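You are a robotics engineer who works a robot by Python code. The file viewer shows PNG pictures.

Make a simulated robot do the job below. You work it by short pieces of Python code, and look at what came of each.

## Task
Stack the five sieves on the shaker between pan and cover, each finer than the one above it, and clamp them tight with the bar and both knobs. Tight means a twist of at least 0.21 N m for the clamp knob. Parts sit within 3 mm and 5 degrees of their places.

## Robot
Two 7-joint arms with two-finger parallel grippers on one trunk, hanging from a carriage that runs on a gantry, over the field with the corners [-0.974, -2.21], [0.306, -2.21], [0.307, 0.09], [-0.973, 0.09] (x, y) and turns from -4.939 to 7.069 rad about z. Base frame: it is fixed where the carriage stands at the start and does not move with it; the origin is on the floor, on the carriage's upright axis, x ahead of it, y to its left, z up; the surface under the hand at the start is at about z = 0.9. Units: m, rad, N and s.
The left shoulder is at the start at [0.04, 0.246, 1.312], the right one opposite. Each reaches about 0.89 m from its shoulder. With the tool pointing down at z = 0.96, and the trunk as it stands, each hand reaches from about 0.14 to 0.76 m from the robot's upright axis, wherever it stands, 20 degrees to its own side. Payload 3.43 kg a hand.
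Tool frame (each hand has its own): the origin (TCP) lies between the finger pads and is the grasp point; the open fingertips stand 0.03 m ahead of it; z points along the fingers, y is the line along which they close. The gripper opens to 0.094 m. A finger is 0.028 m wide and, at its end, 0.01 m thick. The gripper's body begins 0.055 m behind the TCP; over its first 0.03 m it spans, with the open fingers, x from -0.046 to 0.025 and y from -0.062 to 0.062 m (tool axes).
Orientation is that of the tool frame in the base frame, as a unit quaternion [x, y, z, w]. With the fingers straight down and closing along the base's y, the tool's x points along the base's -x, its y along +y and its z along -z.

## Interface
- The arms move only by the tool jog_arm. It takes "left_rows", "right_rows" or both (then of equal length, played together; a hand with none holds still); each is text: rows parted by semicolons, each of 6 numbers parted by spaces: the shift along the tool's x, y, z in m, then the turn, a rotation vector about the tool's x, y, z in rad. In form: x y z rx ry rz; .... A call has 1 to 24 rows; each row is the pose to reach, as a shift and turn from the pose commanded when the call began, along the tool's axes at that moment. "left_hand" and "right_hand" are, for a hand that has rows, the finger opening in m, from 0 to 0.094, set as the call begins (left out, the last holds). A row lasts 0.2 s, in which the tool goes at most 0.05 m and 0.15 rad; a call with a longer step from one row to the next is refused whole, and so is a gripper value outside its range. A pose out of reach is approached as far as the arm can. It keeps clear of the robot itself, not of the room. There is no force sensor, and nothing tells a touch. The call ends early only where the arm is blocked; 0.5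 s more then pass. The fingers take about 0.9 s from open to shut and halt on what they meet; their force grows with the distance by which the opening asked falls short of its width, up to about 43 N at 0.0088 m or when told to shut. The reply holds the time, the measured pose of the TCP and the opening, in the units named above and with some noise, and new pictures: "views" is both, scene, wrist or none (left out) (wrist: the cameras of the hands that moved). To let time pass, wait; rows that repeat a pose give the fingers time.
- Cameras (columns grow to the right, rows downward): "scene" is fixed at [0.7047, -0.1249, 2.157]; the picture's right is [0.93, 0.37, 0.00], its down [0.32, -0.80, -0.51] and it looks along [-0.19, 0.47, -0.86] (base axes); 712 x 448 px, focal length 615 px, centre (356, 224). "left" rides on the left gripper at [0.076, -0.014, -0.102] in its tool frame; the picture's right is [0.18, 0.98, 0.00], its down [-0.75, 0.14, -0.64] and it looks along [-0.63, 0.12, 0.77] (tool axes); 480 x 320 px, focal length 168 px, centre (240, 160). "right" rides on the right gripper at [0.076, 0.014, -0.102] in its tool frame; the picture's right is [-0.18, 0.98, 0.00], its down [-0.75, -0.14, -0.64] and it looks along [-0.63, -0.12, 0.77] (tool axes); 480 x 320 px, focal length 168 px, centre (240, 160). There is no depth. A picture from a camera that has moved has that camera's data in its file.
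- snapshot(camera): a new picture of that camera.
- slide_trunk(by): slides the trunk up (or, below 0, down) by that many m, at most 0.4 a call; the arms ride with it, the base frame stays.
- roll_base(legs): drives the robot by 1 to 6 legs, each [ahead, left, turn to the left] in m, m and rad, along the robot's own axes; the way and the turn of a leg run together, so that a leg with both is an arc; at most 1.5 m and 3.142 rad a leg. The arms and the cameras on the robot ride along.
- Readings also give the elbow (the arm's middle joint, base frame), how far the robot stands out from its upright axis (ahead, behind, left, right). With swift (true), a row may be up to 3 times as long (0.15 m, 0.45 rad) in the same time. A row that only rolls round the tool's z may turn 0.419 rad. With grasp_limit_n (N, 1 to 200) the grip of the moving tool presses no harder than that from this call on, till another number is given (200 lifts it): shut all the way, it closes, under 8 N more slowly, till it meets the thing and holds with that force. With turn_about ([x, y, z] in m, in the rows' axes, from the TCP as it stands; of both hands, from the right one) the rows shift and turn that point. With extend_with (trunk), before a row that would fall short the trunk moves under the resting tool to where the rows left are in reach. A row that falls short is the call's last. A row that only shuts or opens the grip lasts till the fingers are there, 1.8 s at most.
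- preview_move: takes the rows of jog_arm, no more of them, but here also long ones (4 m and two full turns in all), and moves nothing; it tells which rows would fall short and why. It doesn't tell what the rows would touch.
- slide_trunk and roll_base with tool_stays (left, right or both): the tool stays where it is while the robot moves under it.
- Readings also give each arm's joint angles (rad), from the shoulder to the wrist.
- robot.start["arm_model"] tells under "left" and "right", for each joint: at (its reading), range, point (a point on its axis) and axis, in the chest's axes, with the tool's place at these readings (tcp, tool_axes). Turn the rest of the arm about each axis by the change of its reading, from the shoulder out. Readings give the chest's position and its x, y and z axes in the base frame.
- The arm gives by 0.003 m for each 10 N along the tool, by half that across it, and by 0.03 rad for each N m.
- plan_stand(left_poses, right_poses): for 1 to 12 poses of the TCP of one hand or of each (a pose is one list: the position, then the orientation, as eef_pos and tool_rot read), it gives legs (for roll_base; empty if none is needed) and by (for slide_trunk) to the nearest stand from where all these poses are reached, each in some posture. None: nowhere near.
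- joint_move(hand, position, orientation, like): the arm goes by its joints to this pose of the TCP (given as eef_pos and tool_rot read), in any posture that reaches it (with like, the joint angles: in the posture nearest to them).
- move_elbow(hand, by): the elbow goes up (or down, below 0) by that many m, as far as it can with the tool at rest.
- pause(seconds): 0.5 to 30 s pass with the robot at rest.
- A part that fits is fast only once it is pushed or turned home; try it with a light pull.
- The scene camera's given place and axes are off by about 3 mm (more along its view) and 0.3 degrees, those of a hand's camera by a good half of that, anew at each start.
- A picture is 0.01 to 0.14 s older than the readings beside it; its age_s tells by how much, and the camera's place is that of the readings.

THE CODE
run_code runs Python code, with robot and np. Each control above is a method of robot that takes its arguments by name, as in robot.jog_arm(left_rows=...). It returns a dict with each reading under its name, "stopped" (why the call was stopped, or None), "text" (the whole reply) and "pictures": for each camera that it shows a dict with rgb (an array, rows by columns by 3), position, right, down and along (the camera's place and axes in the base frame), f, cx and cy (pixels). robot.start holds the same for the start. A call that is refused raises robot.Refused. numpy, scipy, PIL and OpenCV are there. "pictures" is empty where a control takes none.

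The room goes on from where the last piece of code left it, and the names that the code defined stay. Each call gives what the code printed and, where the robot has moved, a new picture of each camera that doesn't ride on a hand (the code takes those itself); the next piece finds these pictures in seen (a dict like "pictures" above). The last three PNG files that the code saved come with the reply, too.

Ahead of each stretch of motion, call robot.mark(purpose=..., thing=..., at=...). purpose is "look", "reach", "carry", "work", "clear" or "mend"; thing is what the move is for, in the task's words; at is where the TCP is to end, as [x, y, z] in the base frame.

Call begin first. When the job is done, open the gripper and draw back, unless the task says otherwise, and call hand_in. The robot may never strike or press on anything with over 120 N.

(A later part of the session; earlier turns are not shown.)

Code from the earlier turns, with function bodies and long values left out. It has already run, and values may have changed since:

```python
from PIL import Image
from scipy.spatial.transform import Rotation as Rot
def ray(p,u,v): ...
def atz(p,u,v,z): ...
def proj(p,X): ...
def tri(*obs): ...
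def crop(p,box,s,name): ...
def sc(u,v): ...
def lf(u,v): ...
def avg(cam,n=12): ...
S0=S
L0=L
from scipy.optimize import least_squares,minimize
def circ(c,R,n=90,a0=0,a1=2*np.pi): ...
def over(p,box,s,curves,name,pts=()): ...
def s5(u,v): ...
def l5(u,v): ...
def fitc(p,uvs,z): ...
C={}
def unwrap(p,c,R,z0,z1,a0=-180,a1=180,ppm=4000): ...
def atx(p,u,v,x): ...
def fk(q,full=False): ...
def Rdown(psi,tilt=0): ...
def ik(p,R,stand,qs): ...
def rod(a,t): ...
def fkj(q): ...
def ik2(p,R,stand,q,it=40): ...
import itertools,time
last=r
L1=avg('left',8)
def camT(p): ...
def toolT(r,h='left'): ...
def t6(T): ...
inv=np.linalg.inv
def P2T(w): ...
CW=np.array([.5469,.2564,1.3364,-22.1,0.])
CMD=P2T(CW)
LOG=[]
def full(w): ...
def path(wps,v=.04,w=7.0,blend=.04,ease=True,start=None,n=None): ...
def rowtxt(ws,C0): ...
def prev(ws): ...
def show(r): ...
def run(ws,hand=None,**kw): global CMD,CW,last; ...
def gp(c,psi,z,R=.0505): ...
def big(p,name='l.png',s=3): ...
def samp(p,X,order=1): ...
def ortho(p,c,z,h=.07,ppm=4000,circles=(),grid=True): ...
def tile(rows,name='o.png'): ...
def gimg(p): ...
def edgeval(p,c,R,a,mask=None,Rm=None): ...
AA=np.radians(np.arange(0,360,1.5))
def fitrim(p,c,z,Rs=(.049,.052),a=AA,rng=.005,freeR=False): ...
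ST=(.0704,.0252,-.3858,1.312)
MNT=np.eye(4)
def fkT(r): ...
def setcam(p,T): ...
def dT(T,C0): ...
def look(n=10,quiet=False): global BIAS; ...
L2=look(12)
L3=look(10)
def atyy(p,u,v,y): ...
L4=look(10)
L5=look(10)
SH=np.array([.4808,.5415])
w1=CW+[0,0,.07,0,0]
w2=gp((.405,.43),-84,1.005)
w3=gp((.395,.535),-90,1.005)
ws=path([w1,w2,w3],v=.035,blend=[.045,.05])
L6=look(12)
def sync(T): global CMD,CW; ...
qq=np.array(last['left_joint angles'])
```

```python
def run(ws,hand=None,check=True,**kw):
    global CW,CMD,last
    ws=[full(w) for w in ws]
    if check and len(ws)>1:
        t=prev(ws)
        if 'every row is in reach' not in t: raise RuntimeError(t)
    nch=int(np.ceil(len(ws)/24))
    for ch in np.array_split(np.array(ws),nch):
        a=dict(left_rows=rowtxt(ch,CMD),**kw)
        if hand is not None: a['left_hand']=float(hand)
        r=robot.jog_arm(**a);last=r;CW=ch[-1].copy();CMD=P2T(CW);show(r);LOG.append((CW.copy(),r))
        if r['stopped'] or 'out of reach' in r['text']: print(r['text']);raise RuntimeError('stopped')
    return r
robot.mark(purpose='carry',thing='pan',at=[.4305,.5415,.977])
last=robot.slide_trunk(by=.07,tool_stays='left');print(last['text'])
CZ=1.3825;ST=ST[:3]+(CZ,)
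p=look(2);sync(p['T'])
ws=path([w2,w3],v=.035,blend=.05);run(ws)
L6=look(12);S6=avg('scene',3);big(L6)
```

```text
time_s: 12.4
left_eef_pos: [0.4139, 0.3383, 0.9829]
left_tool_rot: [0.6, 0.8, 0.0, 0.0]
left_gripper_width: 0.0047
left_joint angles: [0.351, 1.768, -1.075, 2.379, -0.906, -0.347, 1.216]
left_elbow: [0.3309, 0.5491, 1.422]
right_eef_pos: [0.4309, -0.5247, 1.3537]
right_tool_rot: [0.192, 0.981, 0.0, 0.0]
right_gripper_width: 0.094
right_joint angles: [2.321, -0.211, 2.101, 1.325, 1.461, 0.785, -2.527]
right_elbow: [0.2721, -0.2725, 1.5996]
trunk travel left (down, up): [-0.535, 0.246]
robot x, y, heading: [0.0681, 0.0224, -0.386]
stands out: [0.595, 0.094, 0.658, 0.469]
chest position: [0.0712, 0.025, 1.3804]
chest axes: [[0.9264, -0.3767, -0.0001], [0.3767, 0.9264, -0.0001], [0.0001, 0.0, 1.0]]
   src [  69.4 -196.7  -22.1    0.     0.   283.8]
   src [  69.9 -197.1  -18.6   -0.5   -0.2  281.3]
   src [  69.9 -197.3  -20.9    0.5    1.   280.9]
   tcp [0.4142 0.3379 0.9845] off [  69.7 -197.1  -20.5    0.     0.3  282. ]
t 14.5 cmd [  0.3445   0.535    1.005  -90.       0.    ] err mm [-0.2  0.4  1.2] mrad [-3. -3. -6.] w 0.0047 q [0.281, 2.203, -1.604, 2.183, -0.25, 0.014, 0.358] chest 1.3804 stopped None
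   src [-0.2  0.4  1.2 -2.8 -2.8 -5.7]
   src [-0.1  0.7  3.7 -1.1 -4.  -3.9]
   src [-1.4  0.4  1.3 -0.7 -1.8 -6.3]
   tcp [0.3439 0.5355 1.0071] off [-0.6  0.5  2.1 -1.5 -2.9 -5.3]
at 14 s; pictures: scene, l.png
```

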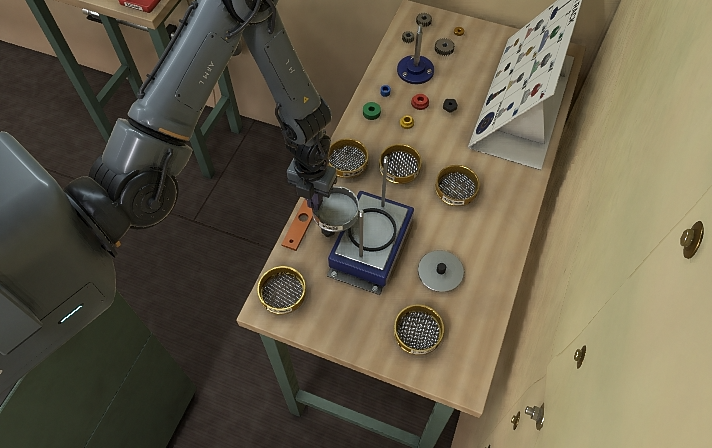

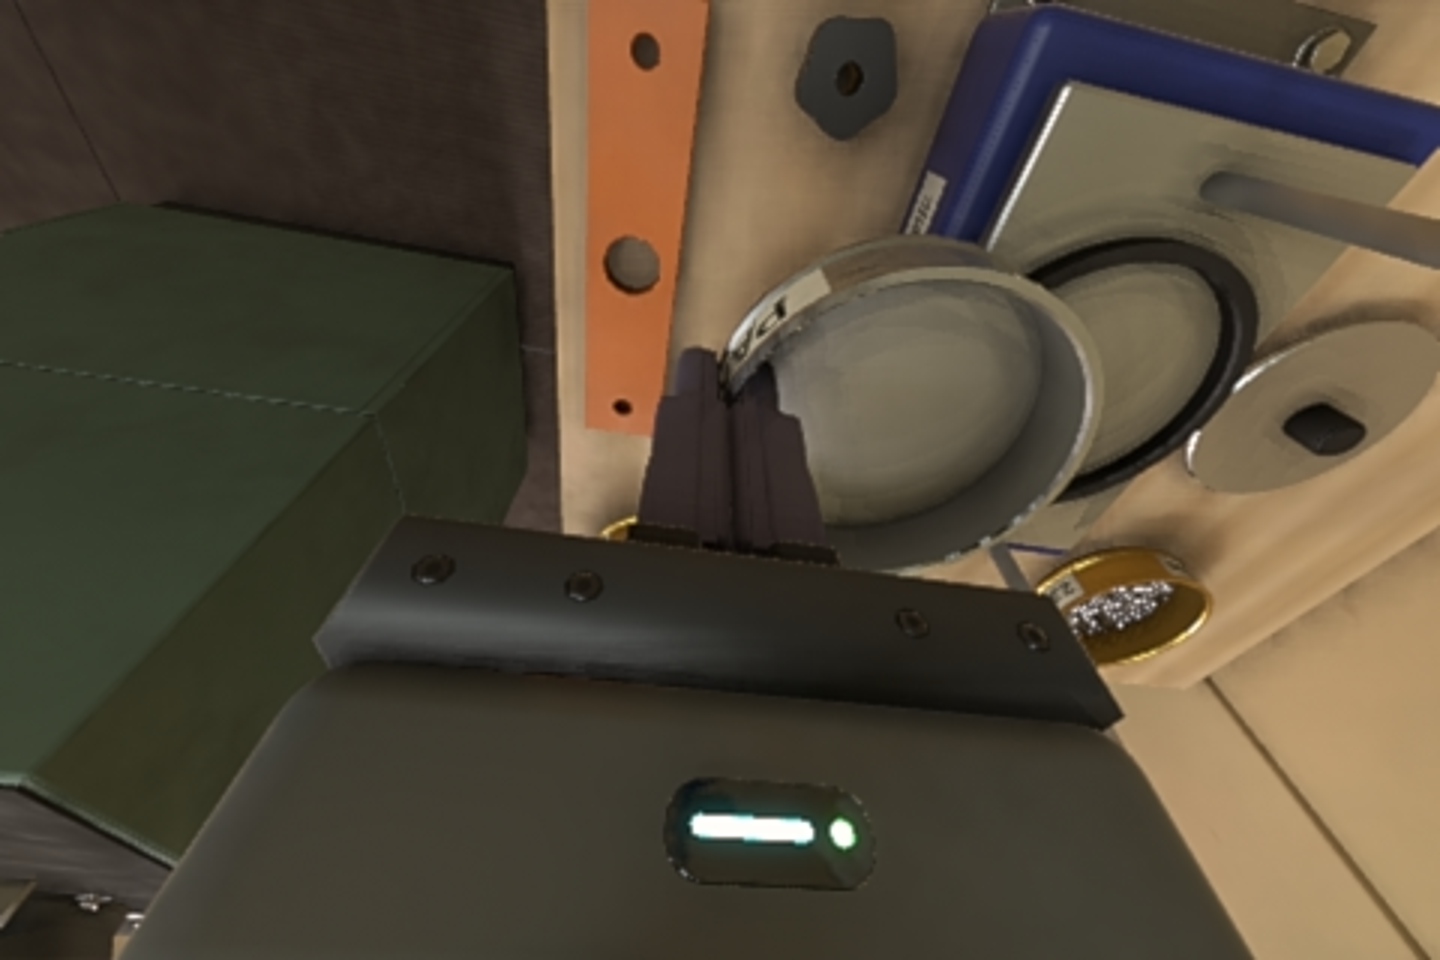

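```python
CZ=1.3805;ST=ST[:3]+(CZ,)
L6=look(12)
def fit3(p,c,Rs,a=AA,tilt=True,prior=0):
    def f(q):
        Rm=Rot.from_rotvec([q[3]*20,q[4]*20,0]).as_matrix() if tilt else None
        return -sum(edgeval(p,q[:3],R,a,Rm=Rm).mean() for R in Rs)+prior*(((q[2]-c[2])/.001)**2)
    best=None;rs=np.random.RandomState(0)
    for k in range(6):
        x0=np.r_[c,0,0][:5 if tilt else 3]+(k>0)*rs.randn(5 if tilt else 3)*.0006
        r=minimize(f,x0,method='Nelder-Mead',options=dict(initial_simplex=np.vstack([x0,x0+.0008*np.eye(len(x0))]),xatol=2e-5,fatol=1e-4))
        if best is None or r.fun<best.fun: best=r
    x=best.x.copy();x[3:]=np.degrees(x[3:]*20);return x,-best.fun
def held(p,d=.013,R=.0505): return (p['T']@[0,R,d,1])[:3]
for p in(L5,L6):
    x,s=fit3(p,held(p),(.0494,.0525));print(x,s,(inv(p['T'])@np.r_[x[:3],1])[:3])
A=L5['rgb'][60:200,200:380].astype(float);B=L6['rgb'][60:200,200:380].astype(float)
Image.fromarray(np.stack([A.mean(2),B.mean(2),B.mean(2)],-1).astype(np.uint8)).resize((1260,980),Image.BICUBIC).save('d.png')
tile([[ortho(L6,SH,z,.08,3000,[.050,.056]) for z in(.934,.938,.942)],[ortho(S0,SH,z,.08,3000,[.050,.056]) for z in(.934,.938,.942)]])
crop(L6,(310,0,480,190),6,'l.png')
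```

```text
src [-0.2  0.4  1.2 -2.8 -2.8 -5.7]
   src [-0.1  0.7  1.7 -1.1 -4.  -3.9]
   src [-1.4  0.4  1.3 -0.7 -1.8 -6.3]
   tcp [0.3439 0.5355 1.0064] off [-0.6  0.5  1.4 -1.5 -2.9 -5.3]
[ 0.4744  0.3391  0.9062 -0.629  -0.3218] 7.93012919519119 [-0.0003  0.0519  0.0133]
[ 0.3957  0.535   0.9932 -0.4048 -0.3701] 7.2954410307926025 [-0.0002  0.0517  0.0133]
at 14 s; pictures: d.png, o.png, l.png
```

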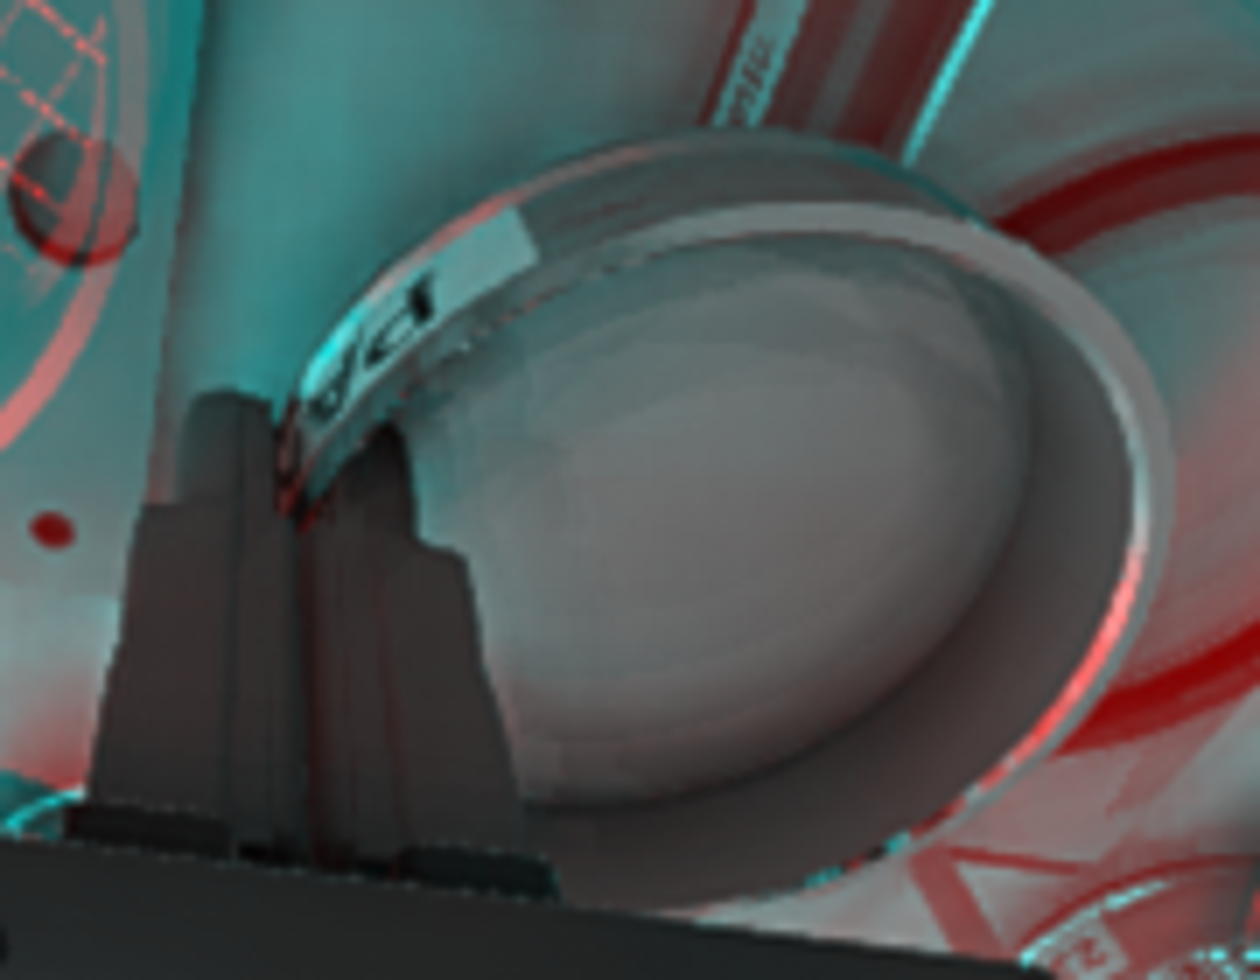

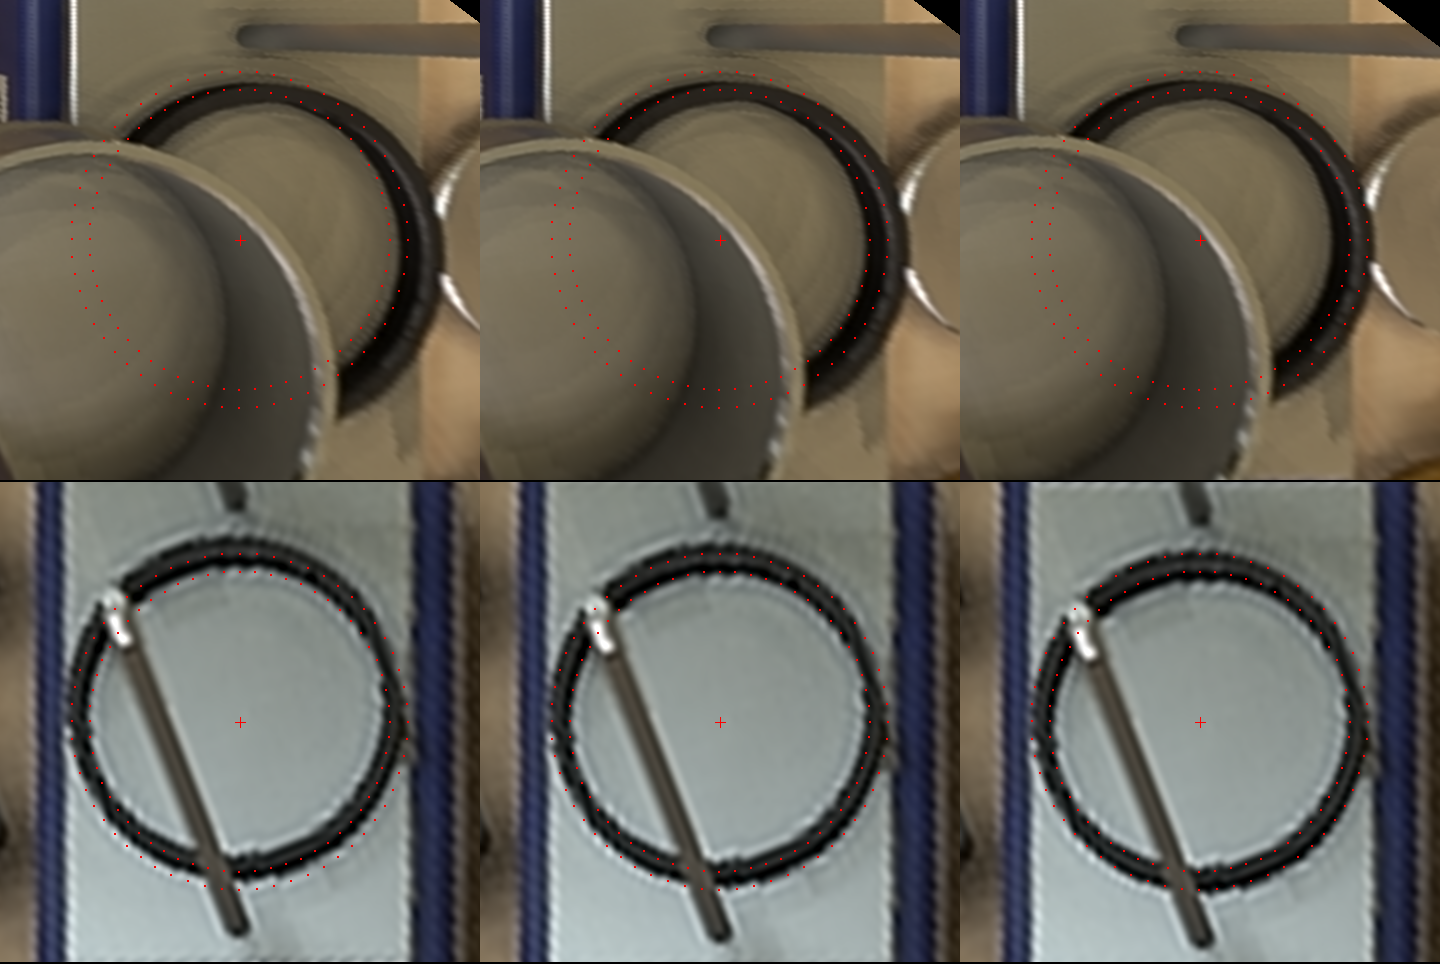

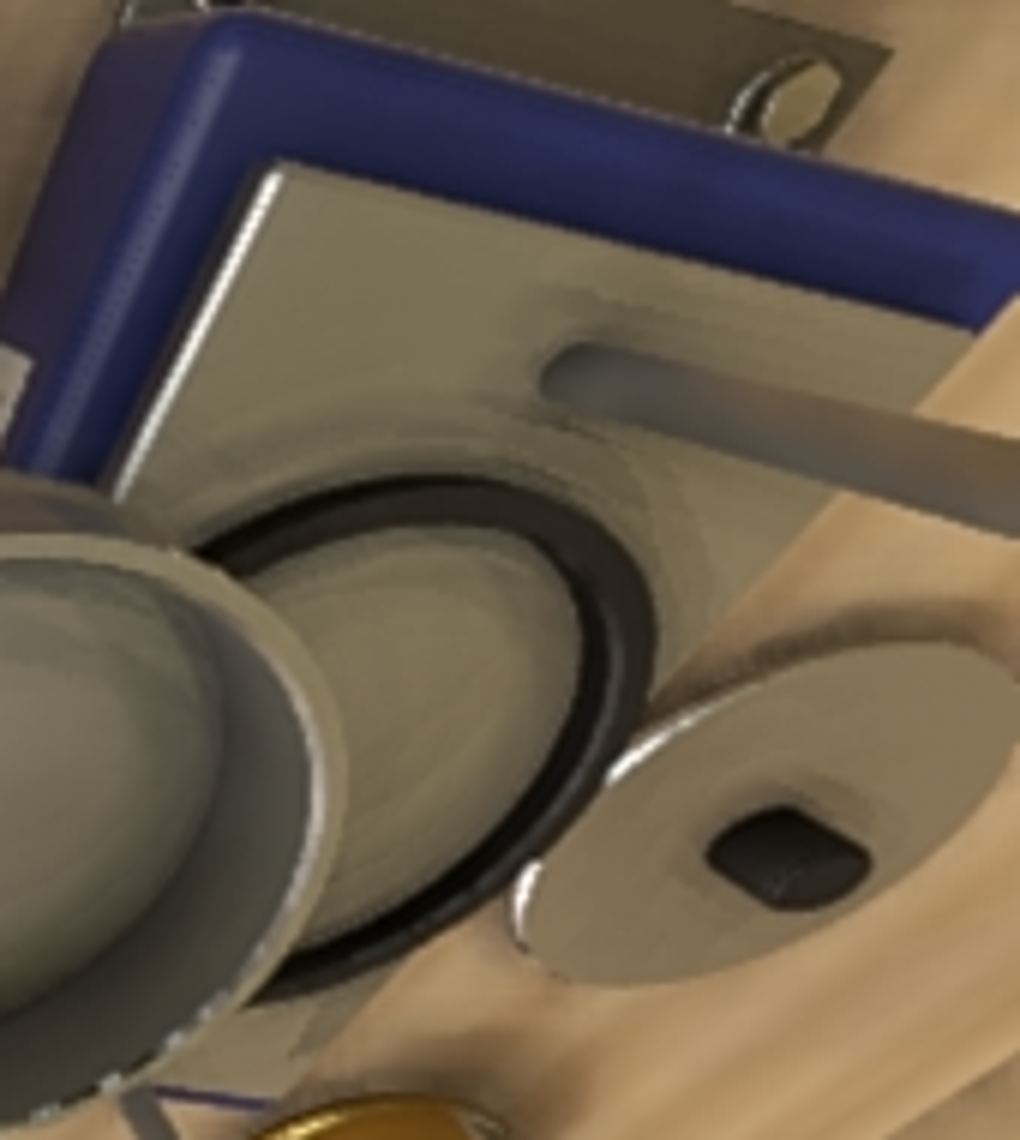

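```python
open('ba.py','w').write('''
import numpy as np,cv2
from scipy.spatial.transform import Rotation as Rot
from scipy.optimize import least_squares
from scipy.ndimage import map_coordinates
def E6(d):
    T=np.eye(4);T[:3,:3]=Rot.from_rotvec(d[3:]).as_matrix();T[:3,3]=d[:3];return T
def prj(p,T,X):
    Y=(X-T[:3,3])@T[:3,:3];return np.stack([p['cx']+p['f']*Y[:,0]/Y[:,2],p['cy']+p['f']*Y[:,1]/Y[:,2]],-1),Y[:,2]
def handmask(p,MNT):
    m=np.zeros((320,480),np.uint8);w=p.get('w',.094)/2
    cv2.fillPoly(m,[np.array([(130,170),(354,194),(378,238),(425,320),(35,320),(100,220),(102,208)])],1)
    for s in(-1,1):
        for (z0,z1,t) in((.008,.033,.011),(-.06,.012,.019)):
            X=np.array([[x,s*(w+y),z] for x in(-.015,.015) for y in(-.001,t) for z in(z0,z1)])
            uv,_=prj(p,MNT,X);cv2.fillConvexPoly(m,cv2.convexHull(np.round(uv).astype(np.int32)),1)
    return cv2.dilate(m,np.ones((5,5),np.uint8))
class BA:
    def __init__(s,MNT): s.v={};s.v0={};s.sg={};s.views={};s.F=[];s.MNT=MNT;s.X=[]
    def par(s,n,v,sg): s.v[n]=np.atleast_1d(np.array(v,float)).copy();s.v0[n]=s.v[n].copy();s.sg[n]=np.broadcast_to(sg,s.v[n].shape).astype(float)
    def view(s,n,p,sig=(.0004,.001)):
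        img=p.get('f32',p['rgb'].astype(float));p['gg']=[cv2.GaussianBlur(np.sqrt(img[...,k]+5)*10,(0,0),.5) for k in range(3)]
        s.views[n]=p
        if 'T' in p: s.par('v'+n,np.zeros(6),[sig[0]]*3+[sig[1]]*3);p['mask']=handmask(p,s.MNT)
    def tool(s,n,v=None):
        v=v or s.v;return s.views[n]['T']@E6(v['v'+n])
    def cam(s,n,v=None):
        v=v or s.v;p=s.views[n]
        if 'T' in p: return s.tool(n,v)@s.MNT@E6(v['mnt'])
        return p['T0']@E6(v['scn'])
    def add(s,views,fn,name,side=0,w=1.,closed=True):
        for n in views: s.F.append(dict(view=n,fn=fn,name=name,side=side,w=w))
    def match(s,rng=1.5,only=None):
        for f in s.F:
            if only and f['view'] not in only: continue
            p=s.views[f['view']];T=s.cam(f['view']);X,N=f['fn'](s.v,f['view']);uv,dep=prj(p,T,X)
            t=np.gradient(uv,axis=0);sp=np.linalg.norm(t,axis=1);t/=sp[:,None];nn=np.stack([t[:,1],-t[:,0]],-1)
            H,W=p['rgb'].shape[:2];ok=(dep>0)&(uv[:,0]>4)&(uv[:,0]<W-4)&(uv[:,1]>4)&(uv[:,1]<H-4)
            if 'mask' in p: ok&=p['mask'][np.clip(uv[:,1],0,H-1).astype(int),np.clip(uv[:,0],0,W-1).astype(int)]==0
            if f['side']:
                d=T[:3,3]-X;d/=np.linalg.norm(d,axis=1)[:,None];ok&=f['side']*(d*N).sum(1)>.03
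            if 'occ' in p and f['name'] not in p.get('free',()): ok&=p['occ'][np.clip(uv[:,1],0,H-1).astype(int),np.clip(uv[:,0],0,W-1).astype(int)]==0
            o=np.arange(-rng,rng+.01,.1);Q=uv[:,None]-.5+o[None,:,None]*nn[:,None];A=Q+.5*nn[:,None];B=Q-.5*nn[:,None]
            G=np.sqrt(sum((map_coordinates(g,[A[...,1],A[...,0]],order=3,mode='nearest')-map_coordinates(g,[B[...,1],B[...,0]],order=3,mode='nearest'))**2 for g in p['gg']))
            k=G.argmax(1);g=G.max(1);ok&=(k>0)&(k<len(o)-1)&(g>6)
            f.update(ok=ok,uv=uv+o[k][:,None]*nn,nn=nn,wt=f['w']*np.minimum(1,g/20)*np.sqrt(np.minimum(1,sp/3)))
    def res(s,v,FF):
        cams={};out=[]
        for f in FF:
            n=f['view']
            if n not in cams: cams[n]=s.cam(n,v)
            X,_=f['fn'](v,n);uv,_=prj(s.views[n],cams[n],X[f['ok']]);out.append(((uv-f['uv'][f['ok']])*f['nn'][f['ok']]).sum(1))
        return out
    def solve(s,free=None,only=None,sig=.6):
        free=[k for k in (free or s.v) if s.sg[k].max()>0];FF=[f for f in s.F if 'ok' in f and f['ok'].any() and(not only or f['view'] in only)]
        sg=np.concatenate([s.sg[k] for k in free]);x0=np.concatenate([s.v0[k] for k in free]);ix=np.cumsum([0]+[len(s.v[k]) for k in free])
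        wt=np.concatenate([f['wt'][f['ok']] for f in FF])
        def un(y):
            v=dict(s.v);x=x0+y*sg
            for i,k in enumerate(free): v[k]=x[ix[i]:ix[i+1]]
            return v
        def fun(y):
            v=un(y);r=np.concatenate(s.res(v,FF));r=np.sign(r)*.35*np.sqrt(np.log1p((r/.35)**2))
            return np.concatenate([r*wt/sig,y]+[np.atleast_1d(g(v)) for g in s.X])
        y0=(np.concatenate([s.v[k] for k in free])-x0)/np.maximum(sg,1e-12)
        r=least_squares(fun,y0,max_nfev=12,diff_step=None);s.v=un(r.x)
        sd=np.sqrt(np.diag(np.linalg.inv(r.jac.T@r.jac)))*sg;s.sd={k:sd[ix[i]:ix[i+1]] for i,k in enumerate(free)};return r.cost
    def draw(s,n,box,sc,name):
        from PIL import Image,ImageDraw
        p=s.views[n];x0,y0,x1,y1=box;im=Image.fromarray(p['rgb'][y0:y1,x0:x1]).resize(((x1-x0)*sc,(y1-y0)*sc),Image.BICUBIC);d=ImageDraw.Draw(im)
        for f in s.F:
            if f['view']!=n: continue
            X,_=f['fn'](s.v,n);uv,_=prj(p,s.cam(n),X)
            for q,o in zip((uv-[x0,y0])*sc,f['ok']):
                if o: d.rectangle([q[0]-1,q[1]-1,q[0],q[1]],fill='red')
        im.save(name)
def cir(c,R,n=120):
    a=np.arange(n)*2*np.pi/n;N=np.stack([np.cos(a),np.sin(a),0*a],-1);return np.array(c)+R*N,N
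def seg(a,b,n=20):
    t=np.linspace(0,1,n)[:,None];return np.array(a)*(1-t)+np.array(b)*t,np.zeros((n,3))
''')
exec(open('ba.py').read())
L0['T']=P2T([.3545,.3935,1.3366,0,0]);L0['w']=.094;L1['T']=P2T([.5469,.2564,1.3364,-22.1,0.]);L1['w']=.094
L2['w']=.03;L3['w']=0;L4['w']=.022;L5['w']=.005;L6['w']=.005
S0['T0']=camT(S0)
B=BA(MNT);B.par('mnt',np.zeros(6),[.0018]*3+[.003]*3);B.par('scn',np.zeros(6),[.003,.003,.005]+[.005]*3)
for n,p in dict(S0=S0,L0=L0,L1=L1,L2=L2,L3=L3,L4=L4,L6=L6).items(): B.view(n,p)
B.par('zr',.906,.005);B.par('R',[.0494,.0526],.001)
ini=dict(s1=(.341,.345),s2=(.655,.369),s3=(.340,.738),s4=(.470,.770),s5=(.622,.759),pan0=(.506,.3425),pan1=(.4738,.3388))
vw=dict(s1=['S0','L0','L2','L3','L4'],s2=['S0','L0','L1','L2','L3','L4'],s3=['S0','L0'],s4=['S0','L0'],s5=['S0','L1'],pan0=['S0','L0','L1','L2'],pan1=['L3','L4'])
def addrim(k,views,zk='zr'):
    B.add([v for v in views if v not in('S0','L0','L1')],lambda v,n,k=k:cir([*v[k][:2],v[zk][0] if zk else v[k][2]],v['R'][0]),k)
    B.add([v for v in views if v not in('S0','L0','L1')],lambda v,n,k=k:cir([*v[k][:2],v[zk][0] if zk else v[k][2]],v['R'][1]),k,side=-1)
    B.add([v for v in views if v in('S0','L0','L1')],lambda v,n,k=k:cir([*v[k][:2],v[zk][0] if zk else v[k][2]],v['Rf'][0]),k,w=.7)
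B.par('Rf',.0492,.001)
for k in ini: B.par(k,ini[k],.005);addrim(k,vw[k])
B.par('hp',[0,.0503,.013],[.001,.0003,.003])
def heldrim(v,n,key,R):
    X,N=cir(v[key],R);T=B.tool(n,v);return X@T[:3,:3].T+T[:3,3],N@T[:3,:3].T
B.add(['L6'],lambda v,n:heldrim(v,n,'hp',v['R'][0]),'hp');B.add(['L6'],lambda v,n:heldrim(v,n,'hp',v['R'][1]),'hp',side=-1)
def occ_held(p,c=(0,.0517,.0133),h=.029):
    m=np.zeros((320,480),np.uint8);X=np.vstack([cir(c,.055)[0],cir(np.add(c,[0,0,h]),.055)[0]]);uv,_=prj(p,MNT,X)
    cv2.fillConvexPoly(m,cv2.convexHull(np.round(uv).astype(np.int32)),1);p['occ']=m
occ_held(L6);L6['free']=('hp',)
tile([[ortho(p,(.34,.54),.888,.11,2300) for p in(S0,L0,L6)]],'o.png')
tile([[ortho(p,(.48,.54),.937,.11,2300) for p in(S0,L0,L6)]],'o2.png')
```

```text
at 14 s; pictures: o.png, o2.png
```

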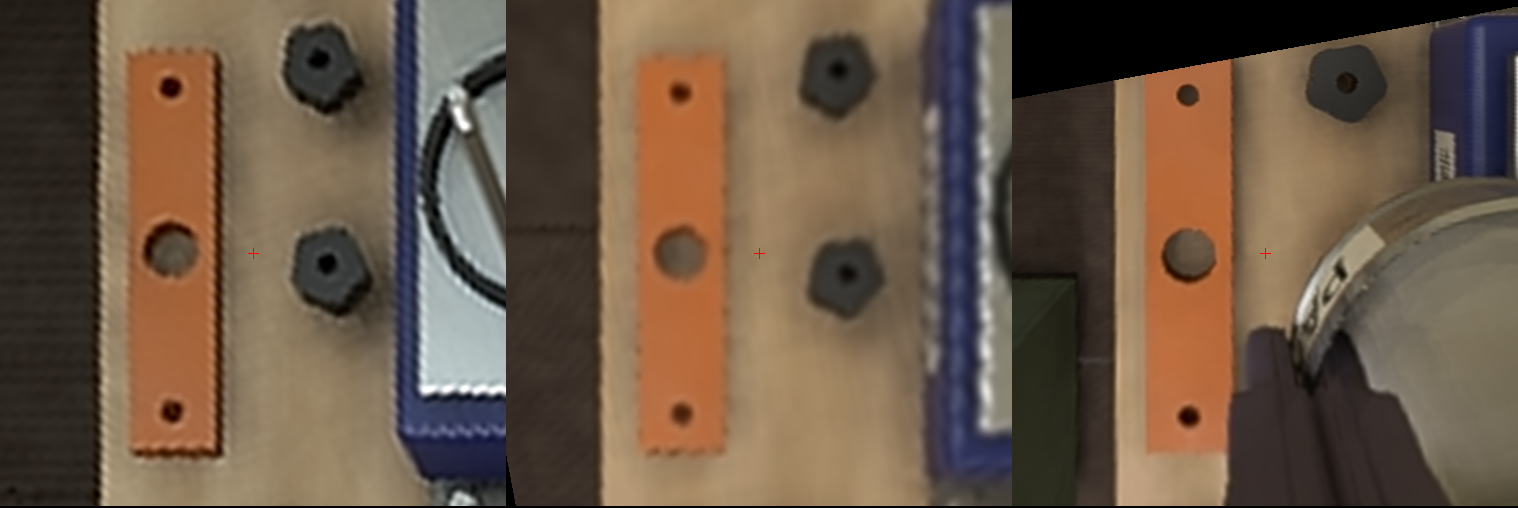

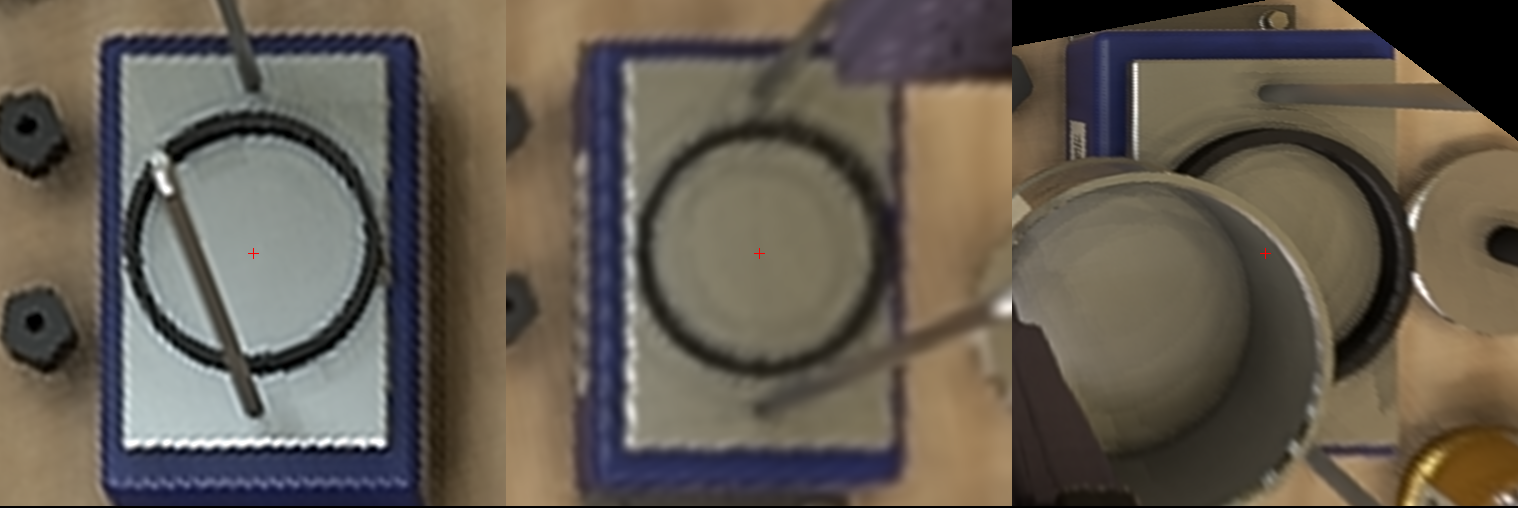

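```python
B.par('bar',[.3055,.540,.889,0.],[.005,.005,.005,.02]);B.par('barD',[.070,.005,.0115,.0185],[.002,.001,.001,.002])
def barp(v,dx,dy,key='bar'):
    b=v[key];c,s=np.cos(b[3]),np.sin(b[3]);return np.array([b[0]+c*dx-s*dy,b[1]+s*dx+c*dy,b[2]])
for sg in(-1,1): B.add(['S0','L0','L6'],lambda v,n,sg=sg:cir(barp(v,0,sg*v['barD'][0]),v['barD'][1],24),'bh')
B.add(['S0','L0','L6'],lambda v,n:cir(barp(v,0,0),v['barD'][2],40),'bh',side=1)
B.add(['L6'],lambda v,n:cir(barp(v,0,0),v['barD'][2],40),'bh',side=-1)
B.add(['S0','L6'],lambda v,n:seg(barp(v,-v['barD'][3],-.08),barp(v,-v['barD'][3],.08)),'be')
B.add(['L0','L6'],lambda v,n:seg(barp(v,v['barD'][3],-.08),barp(v,v['barD'][3],.08)),'be')
B.par('sh',[.4808,.5405,0],[.004,.004,.01]);B.par('shD',[.936,.9425,.0495,.055,.070,.004],[.004,.004,.002,.002,.002,.001])
VV=['S0','L0','L1','L6']
B.add(VV,lambda v,n:cir([*v['sh'][:2],v['shD'][0]],v['shD'][2]),'ring',side=-1)
B.add(VV,lambda v,n:cir([*v['sh'][:2],v['shD'][1]],v['shD'][2]),'ring',side=1,w=.6)
B.add(VV,lambda v,n:cir([*v['sh'][:2],v['shD'][1]],v['shD'][3]),'ring',side=-1,w=.6)
B.add(VV,lambda v,n:cir([*v['sh'][:2],v['shD'][0]],v['shD'][3]),'ring',side=1)
def rodxy(v,sg): return v['sh'][:2]+sg*v['shD'][4]*np.array([-np.sin(v['sh'][2]),np.cos(v['sh'][2])])
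def rodedge(v,n,sg,e,z0=.95,z1=1.11):
    c=rodxy(v,sg);d=c-B.cam(n,v)[:2,3];d/=np.linalg.norm(d);q=c+e*v['shD'][5]*np.array([-d[1],d[0]]);return seg([*q,z0],[*q,z1],30)
for e in(-1,1):
    B.add(['S0','L0'],lambda v,n,e=e:rodedge(v,n,-1,e),'rod',w=.7);B.add(['S0','L6'],lambda v,n,e=e:rodedge(v,n,1,e),'rod',w=.7)
B.par('cov',[.655,.527,.890,.053],[.005,.005,.005,.002]);B.add(['S0','L0','L1','L6'],lambda v,n:cir(v['cov'][:3],v['cov'][3]),'cov',side=-1)
B.add(['L1','S0'],lambda v,n:cir(v['cov'][:3],v['cov'][3]),'cov',side=1,w=.3)
t=time.time()
for rg in(2.,1.5,1.):
    B.match(rg);print(B.solve(),time.time()-t)
for k in B.sd: print(k,B.v[k],(B.sd[k]*1e3).round(1))
B.draw('L6',(180,0,480,230),5,'l.png');B.draw('S0',(250,130,495,365),5,'s.png')
```

```text
241.26609571522795 22.61524772644043
173.1778914473127 44.87726855278015
130.51228501161603 68.28044128417969
mnt [-0.0006 -0.0009 -0.0006  0.0007  0.001   0.0028] [0.5 0.9 1.  1.2 1.2 1.4]
scn [-0.0008  0.0002  0.0041 -0.001   0.0007  0.0009] [2.2 2.5 2.3 1.8 1.6 1.8]
vL0 [-0.0001 -0.0003 -0.      0.0006 -0.0002  0.0004] [0.4 0.4 0.4 0.9 0.9 0.9]
vL1 [-0.     -0.0001  0.      0.0002 -0.0001  0.0001] [0.4 0.4 0.4 0.8 0.9 0.9]
vL2 [ 0.0001  0.0003 -0.0007 -0.0006  0.0001 -0.0004] [0.2 0.2 0.2 0.7 1.  0.8]
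vL3 [-0.0002 -0.0002 -0.0002  0.0009 -0.0002 -0.0011] [0.2 0.2 0.2 0.7 1.  0.8]
vL4 [ 0.0002  0.0002  0.0009 -0.0019  0.0001  0.0013] [0.2 0.2 0.2 0.7 0.9 0.8]
vL6 [ 0.0002 -0.0003  0.      0.0004  0.0002 -0.0002] [0.3 0.3 0.4 0.9 1.  1. ]
zr [0.9074] [1.3]
R [0.0493 0.0494] [0.1 0.1]
Rf [0.0492] [0.1]
s1 [0.3409 0.3451] [0.5 0.5]
s2 [0.6541 0.3686] [0.6 0.5]
s3 [0.3397 0.7367] [0.8 0.9]
s4 [0.4702 0.769 ] [1. 1.]
s5 [0.6226 0.7584] [0.9 1. ]
pan0 [0.5061 0.3427] [0.5 0.5]
pan1 [0.4724 0.3395] [0.4 0.5]
hp [0.001  0.0501 0.012 ] [0.5 0.3 1.3]
bar [0.3061 0.5402 0.8876 0.003 ] [0.6 0.6 1.5 3.4]
barD [0.0698 0.0047 0.0117 0.0188] [0.3 0.2 0.2 0.2]
sh [ 0.481   0.5404 -0.0003] [0.5 0.5 4.6]
shD [0.9369 0.944  0.0491 0.0548 0.07   0.0039] [1.3 1.3 0.2 0.2 0.3 0.2]
cov [0.656  0.5254 0.8883 0.0517] [0.8 0.8 1.4 0.5]
at 14 s; pictures: l.png, s.png
```

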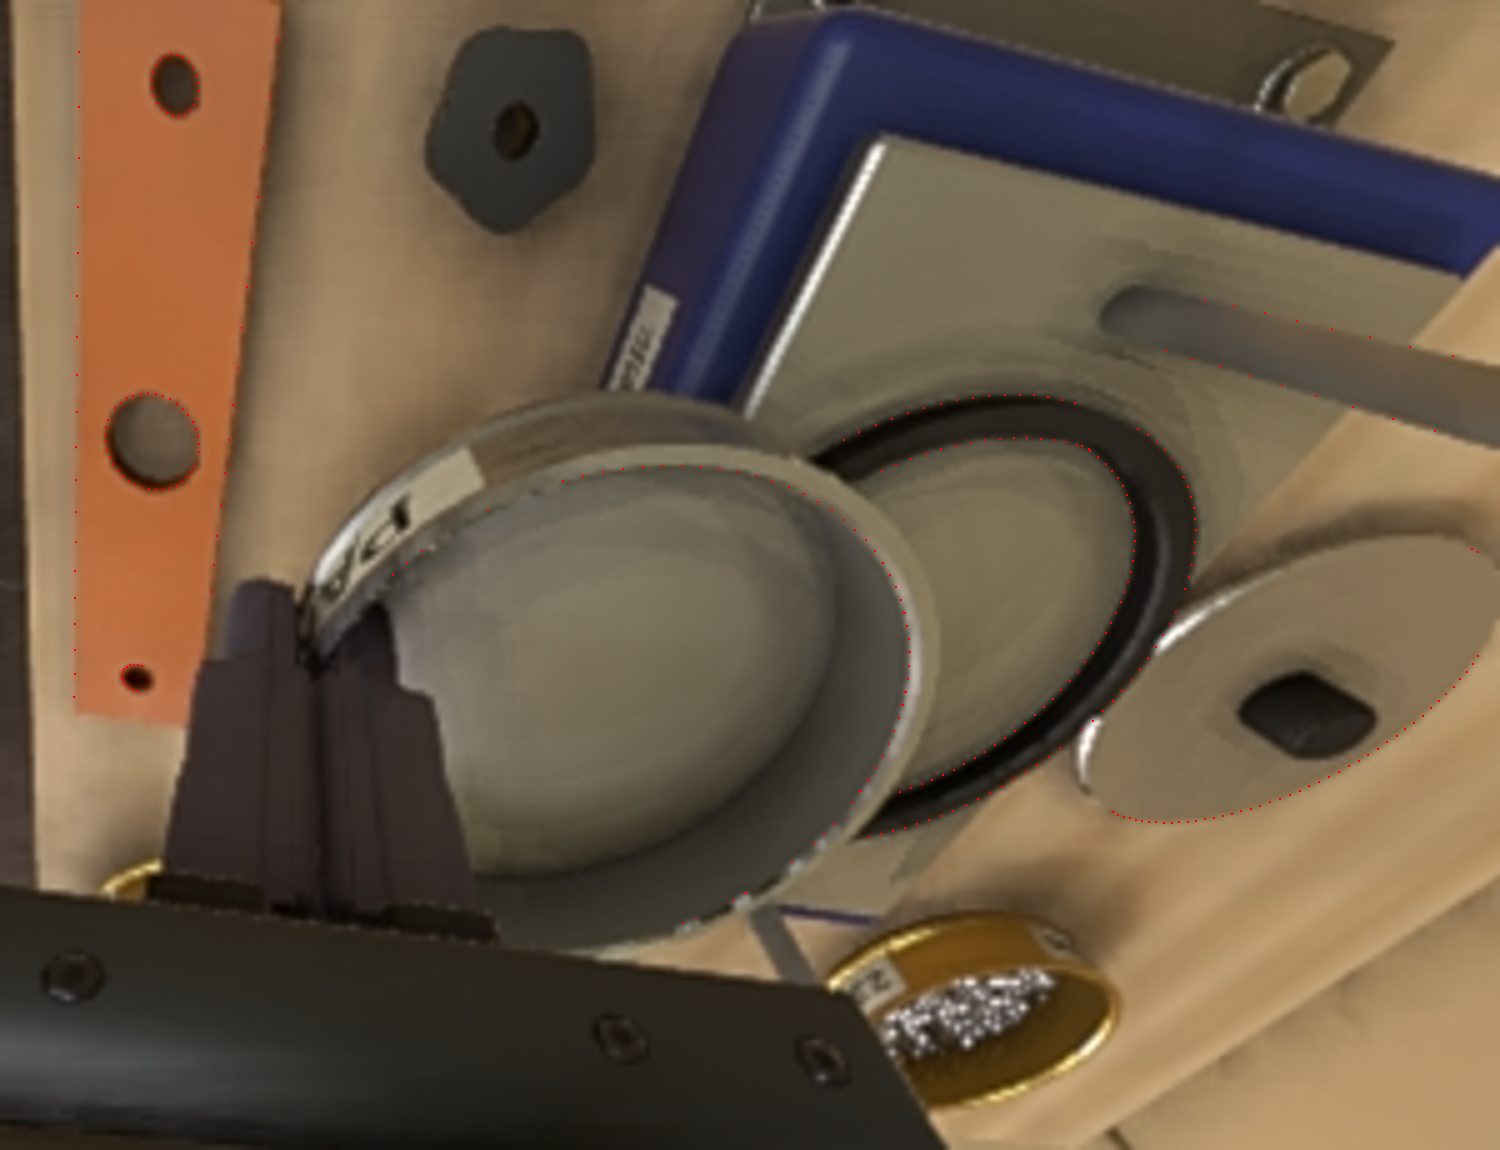

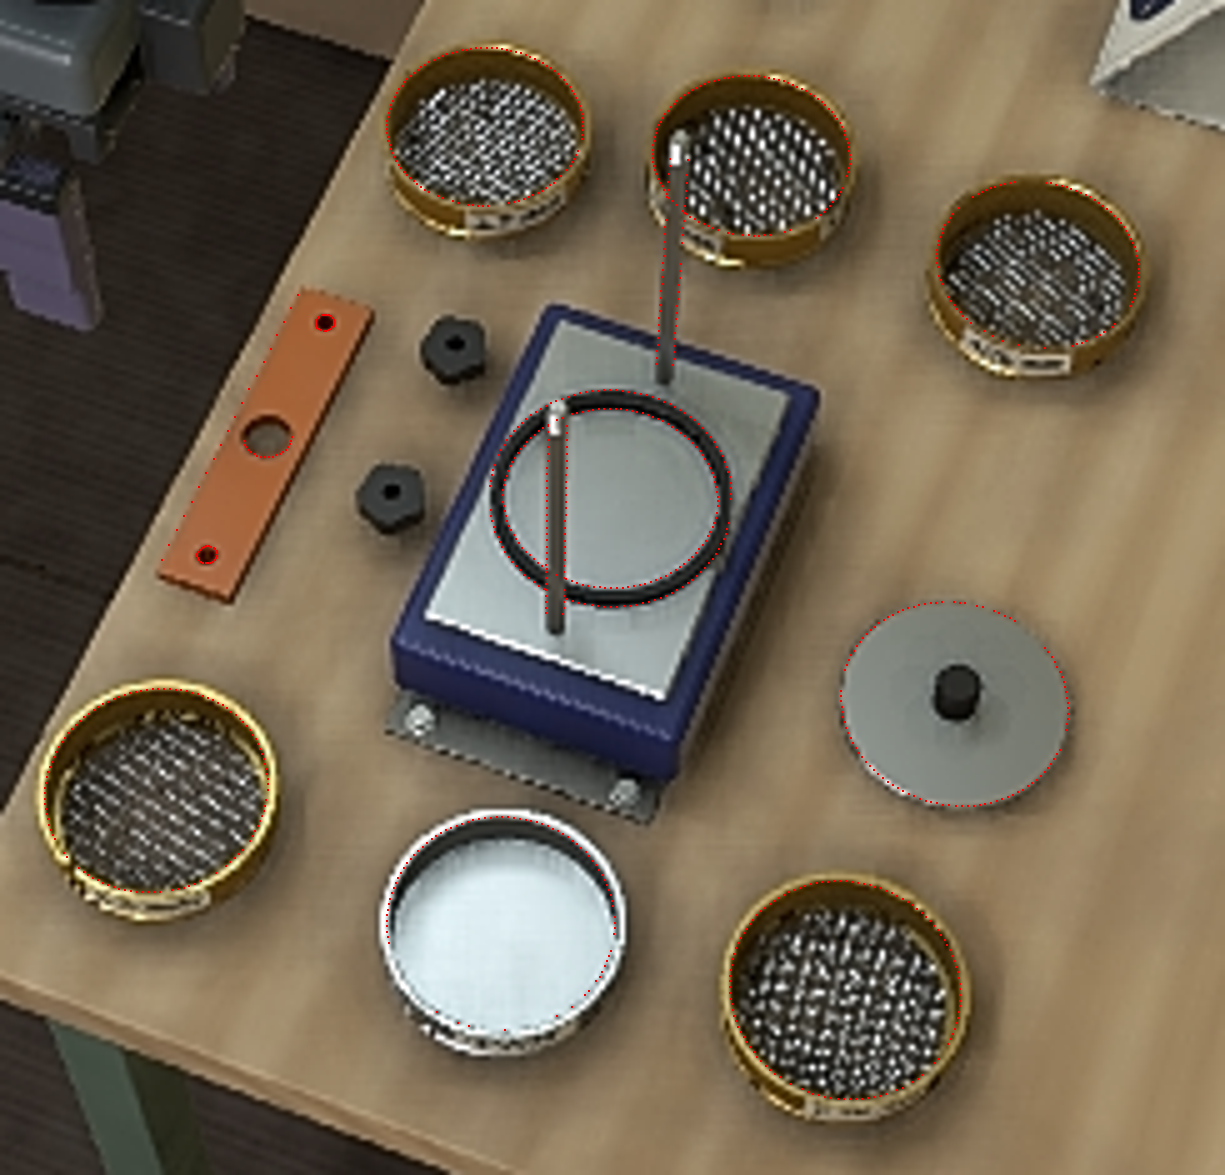

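```python
B.par('R',[.0492,.0524],[.0003,.0002]);B.v['hp']=np.array([0.0005,.0506,.012]);B.v['pan1']=np.array([.4732,.3395])
for rg in(1.,.9):
    B.match(rg);print(B.solve())
for k in B.sd:
    if k[0]!='v': print(k,B.v[k],(B.sd[k]*1e3).round(1))
B.draw('L6',(220,50,400,210),7,'l.png')
pp=dict(L6);setcam(pp,B.cam('L6'));c=(B.tool('L6')@np.r_[B.v['hp'],1])[:3]
pp4=dict(L4);setcam(pp4,B.cam('L4'));pp3=dict(L3);setcam(pp3,B.cam('L3'))
tile([unwrap(pp,c,.0522,c[2]-.04,c[2]+.005,70,190,8000),unwrap(pp3,B.v['s2'],.0522,.8674,.9124,110,230,8000)],'u.png')
```

```text
106.06032768365147
104.12277564268298
mnt [-0.0014 -0.0007 -0.0006  0.0016  0.0014  0.0029] [0.5 0.9 1.  1.2 1.2 1.4]
scn [-0.0011  0.0005  0.0048 -0.0008  0.0005  0.0013] [2.2 2.5 2.2 1.8 1.6 1.8]
zr [0.9079] [1.3]
R [0.049  0.0526] [0.1 0.1]
Rf [0.0491] [0.1]
s1 [0.3406 0.3447] [0.5 0.5]
s2 [0.6531 0.3681] [0.6 0.6]
s3 [0.3392 0.7362] [0.9 0.9]
s4 [0.4696 0.7685] [1. 1.]
s5 [0.6218 0.7579] [0.9 1. ]
pan0 [0.505  0.3427] [0.5 0.5]
pan1 [0.4718 0.3396] [0.5 0.5]
hp [0.0006 0.0503 0.0124] [0.5 0.3 1.3]
bar [0.3055 0.54   0.8876 0.0032] [0.6 0.6 1.5 3.3]
barD [0.0698 0.0047 0.0117 0.0188] [0.3 0.2 0.2 0.2]
sh [ 0.4804  0.5402 -0.0001] [0.5 0.5 4.6]
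shD [0.937  0.9441 0.0491 0.0548 0.07   0.0039] [1.3 1.3 0.2 0.2 0.3 0.2]
cov [0.6553 0.5252 0.8885 0.0517] [0.8 0.8 1.4 0.5]
at 14 s; pictures: l.png, u.png
```

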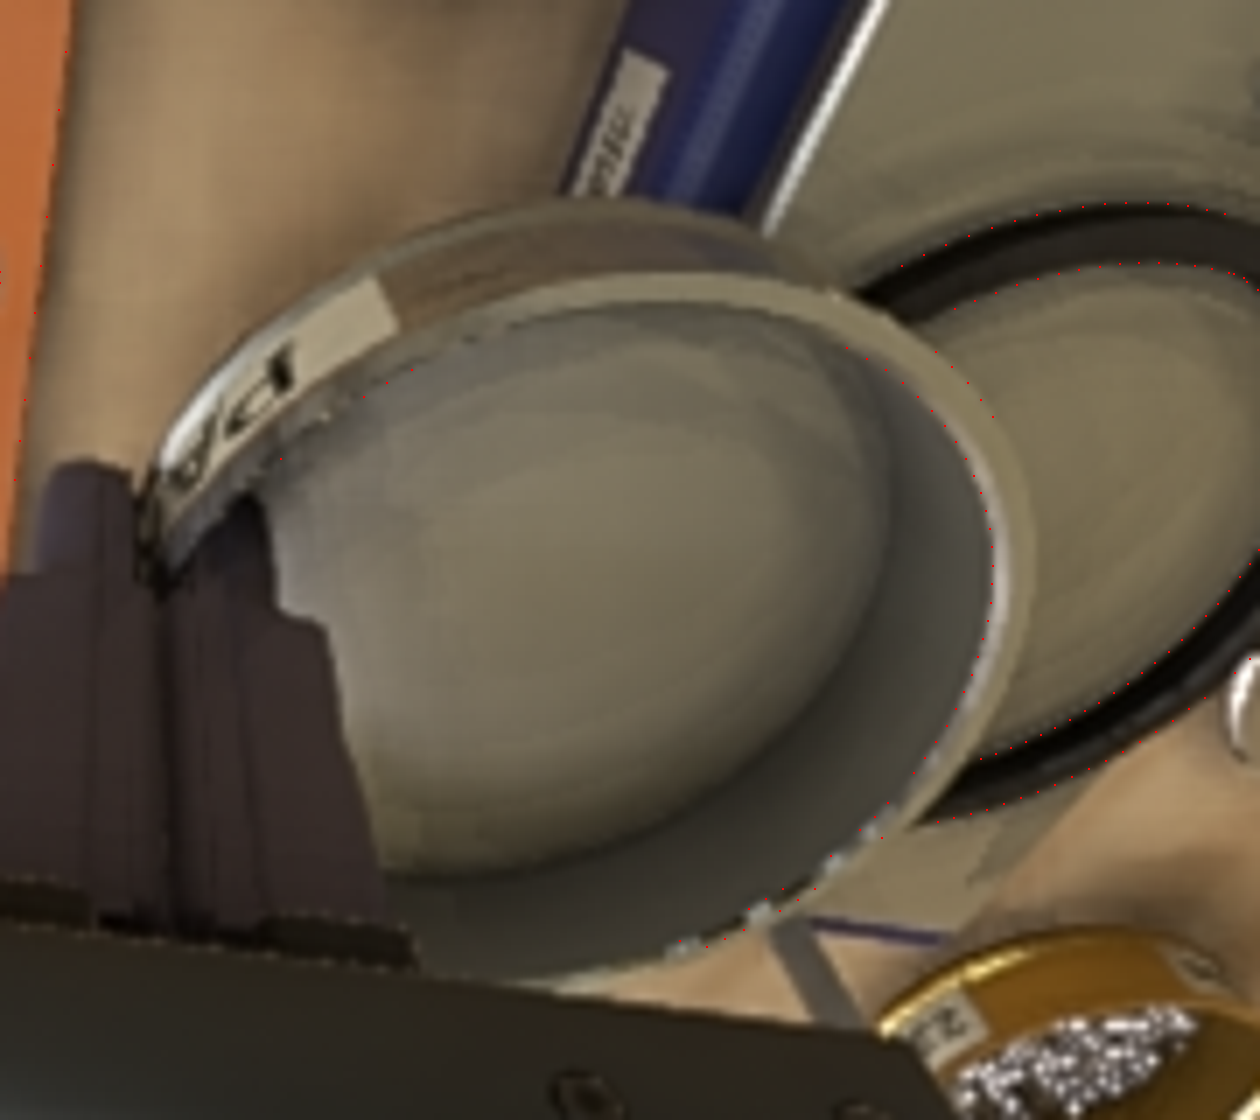

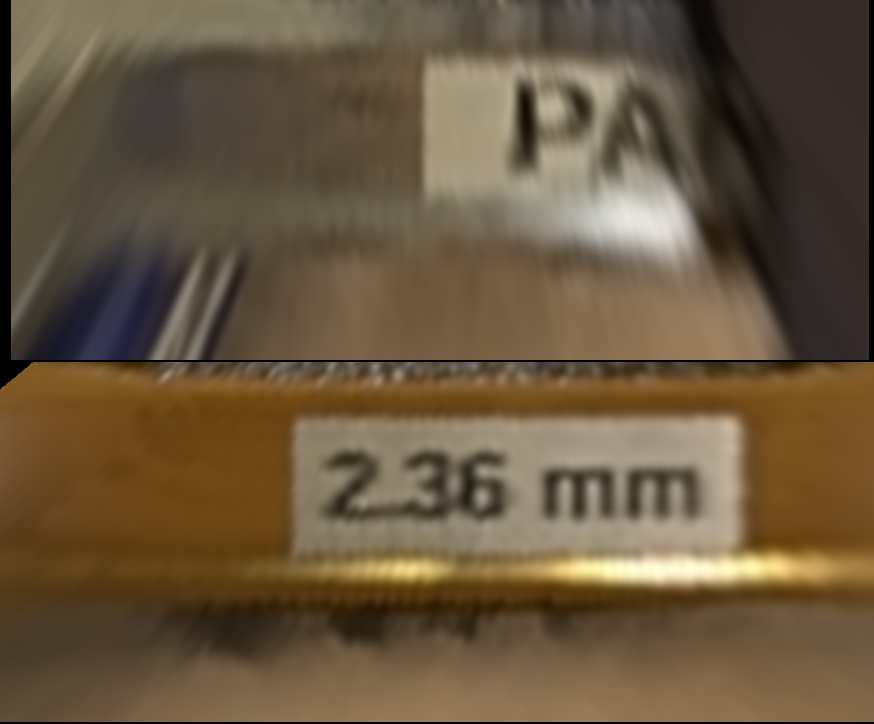

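```python
MC=MNT@E6(B.v['mnt']);SC=S0['T0']@E6(B.v['scn']);SH=B.v['sh'][:2].copy()
_look=look
def look(n=10,quiet=True):
    p=_look(n,quiet);setcam(p,p['T']@MC);p['w']=last['left_gripper_width'];return p
def scene(n=3):
    p=avg('scene',n);p['T0']=camT(p);setcam(p,SC);return p
robot.mark(purpose='carry',thing='pan',at=[.4301,.5396,.977])
ws=path([[.385,.5396,1.002,-90],[.4301,.5396,.989,-90]],v=.025,blend=.03)
run(ws)
L7=look(12,False);S7=scene();big(L7);crop(S7,(320,170,440,290),8,'s.png')
```

```text
t 16.2 cmd [  0.4301   0.5396   0.989  -90.       0.    ] err mm [ 2.2 -1.3  0.8] mrad [-3. -3. -3.] w 0.0047 q [0.264, 2.054, -1.354, 1.998, -0.452, 0.086, 0.452] chest 1.3804 stopped None
   src [ 2.2 -1.3  0.8 -2.8 -2.8 -2.8]
   src [ 1.7 -1.6  0.7 -1.8 -3.4 -3.6]
   src [ 1.8 -1.7 -1.3  0.4 -1.2 -5.3]
   tcp [0.432  0.5381 0.9891] off [ 1.9 -1.5  0.1 -1.4 -2.5 -3.9]
at 16 s; pictures: scene, l.png, s.png
```

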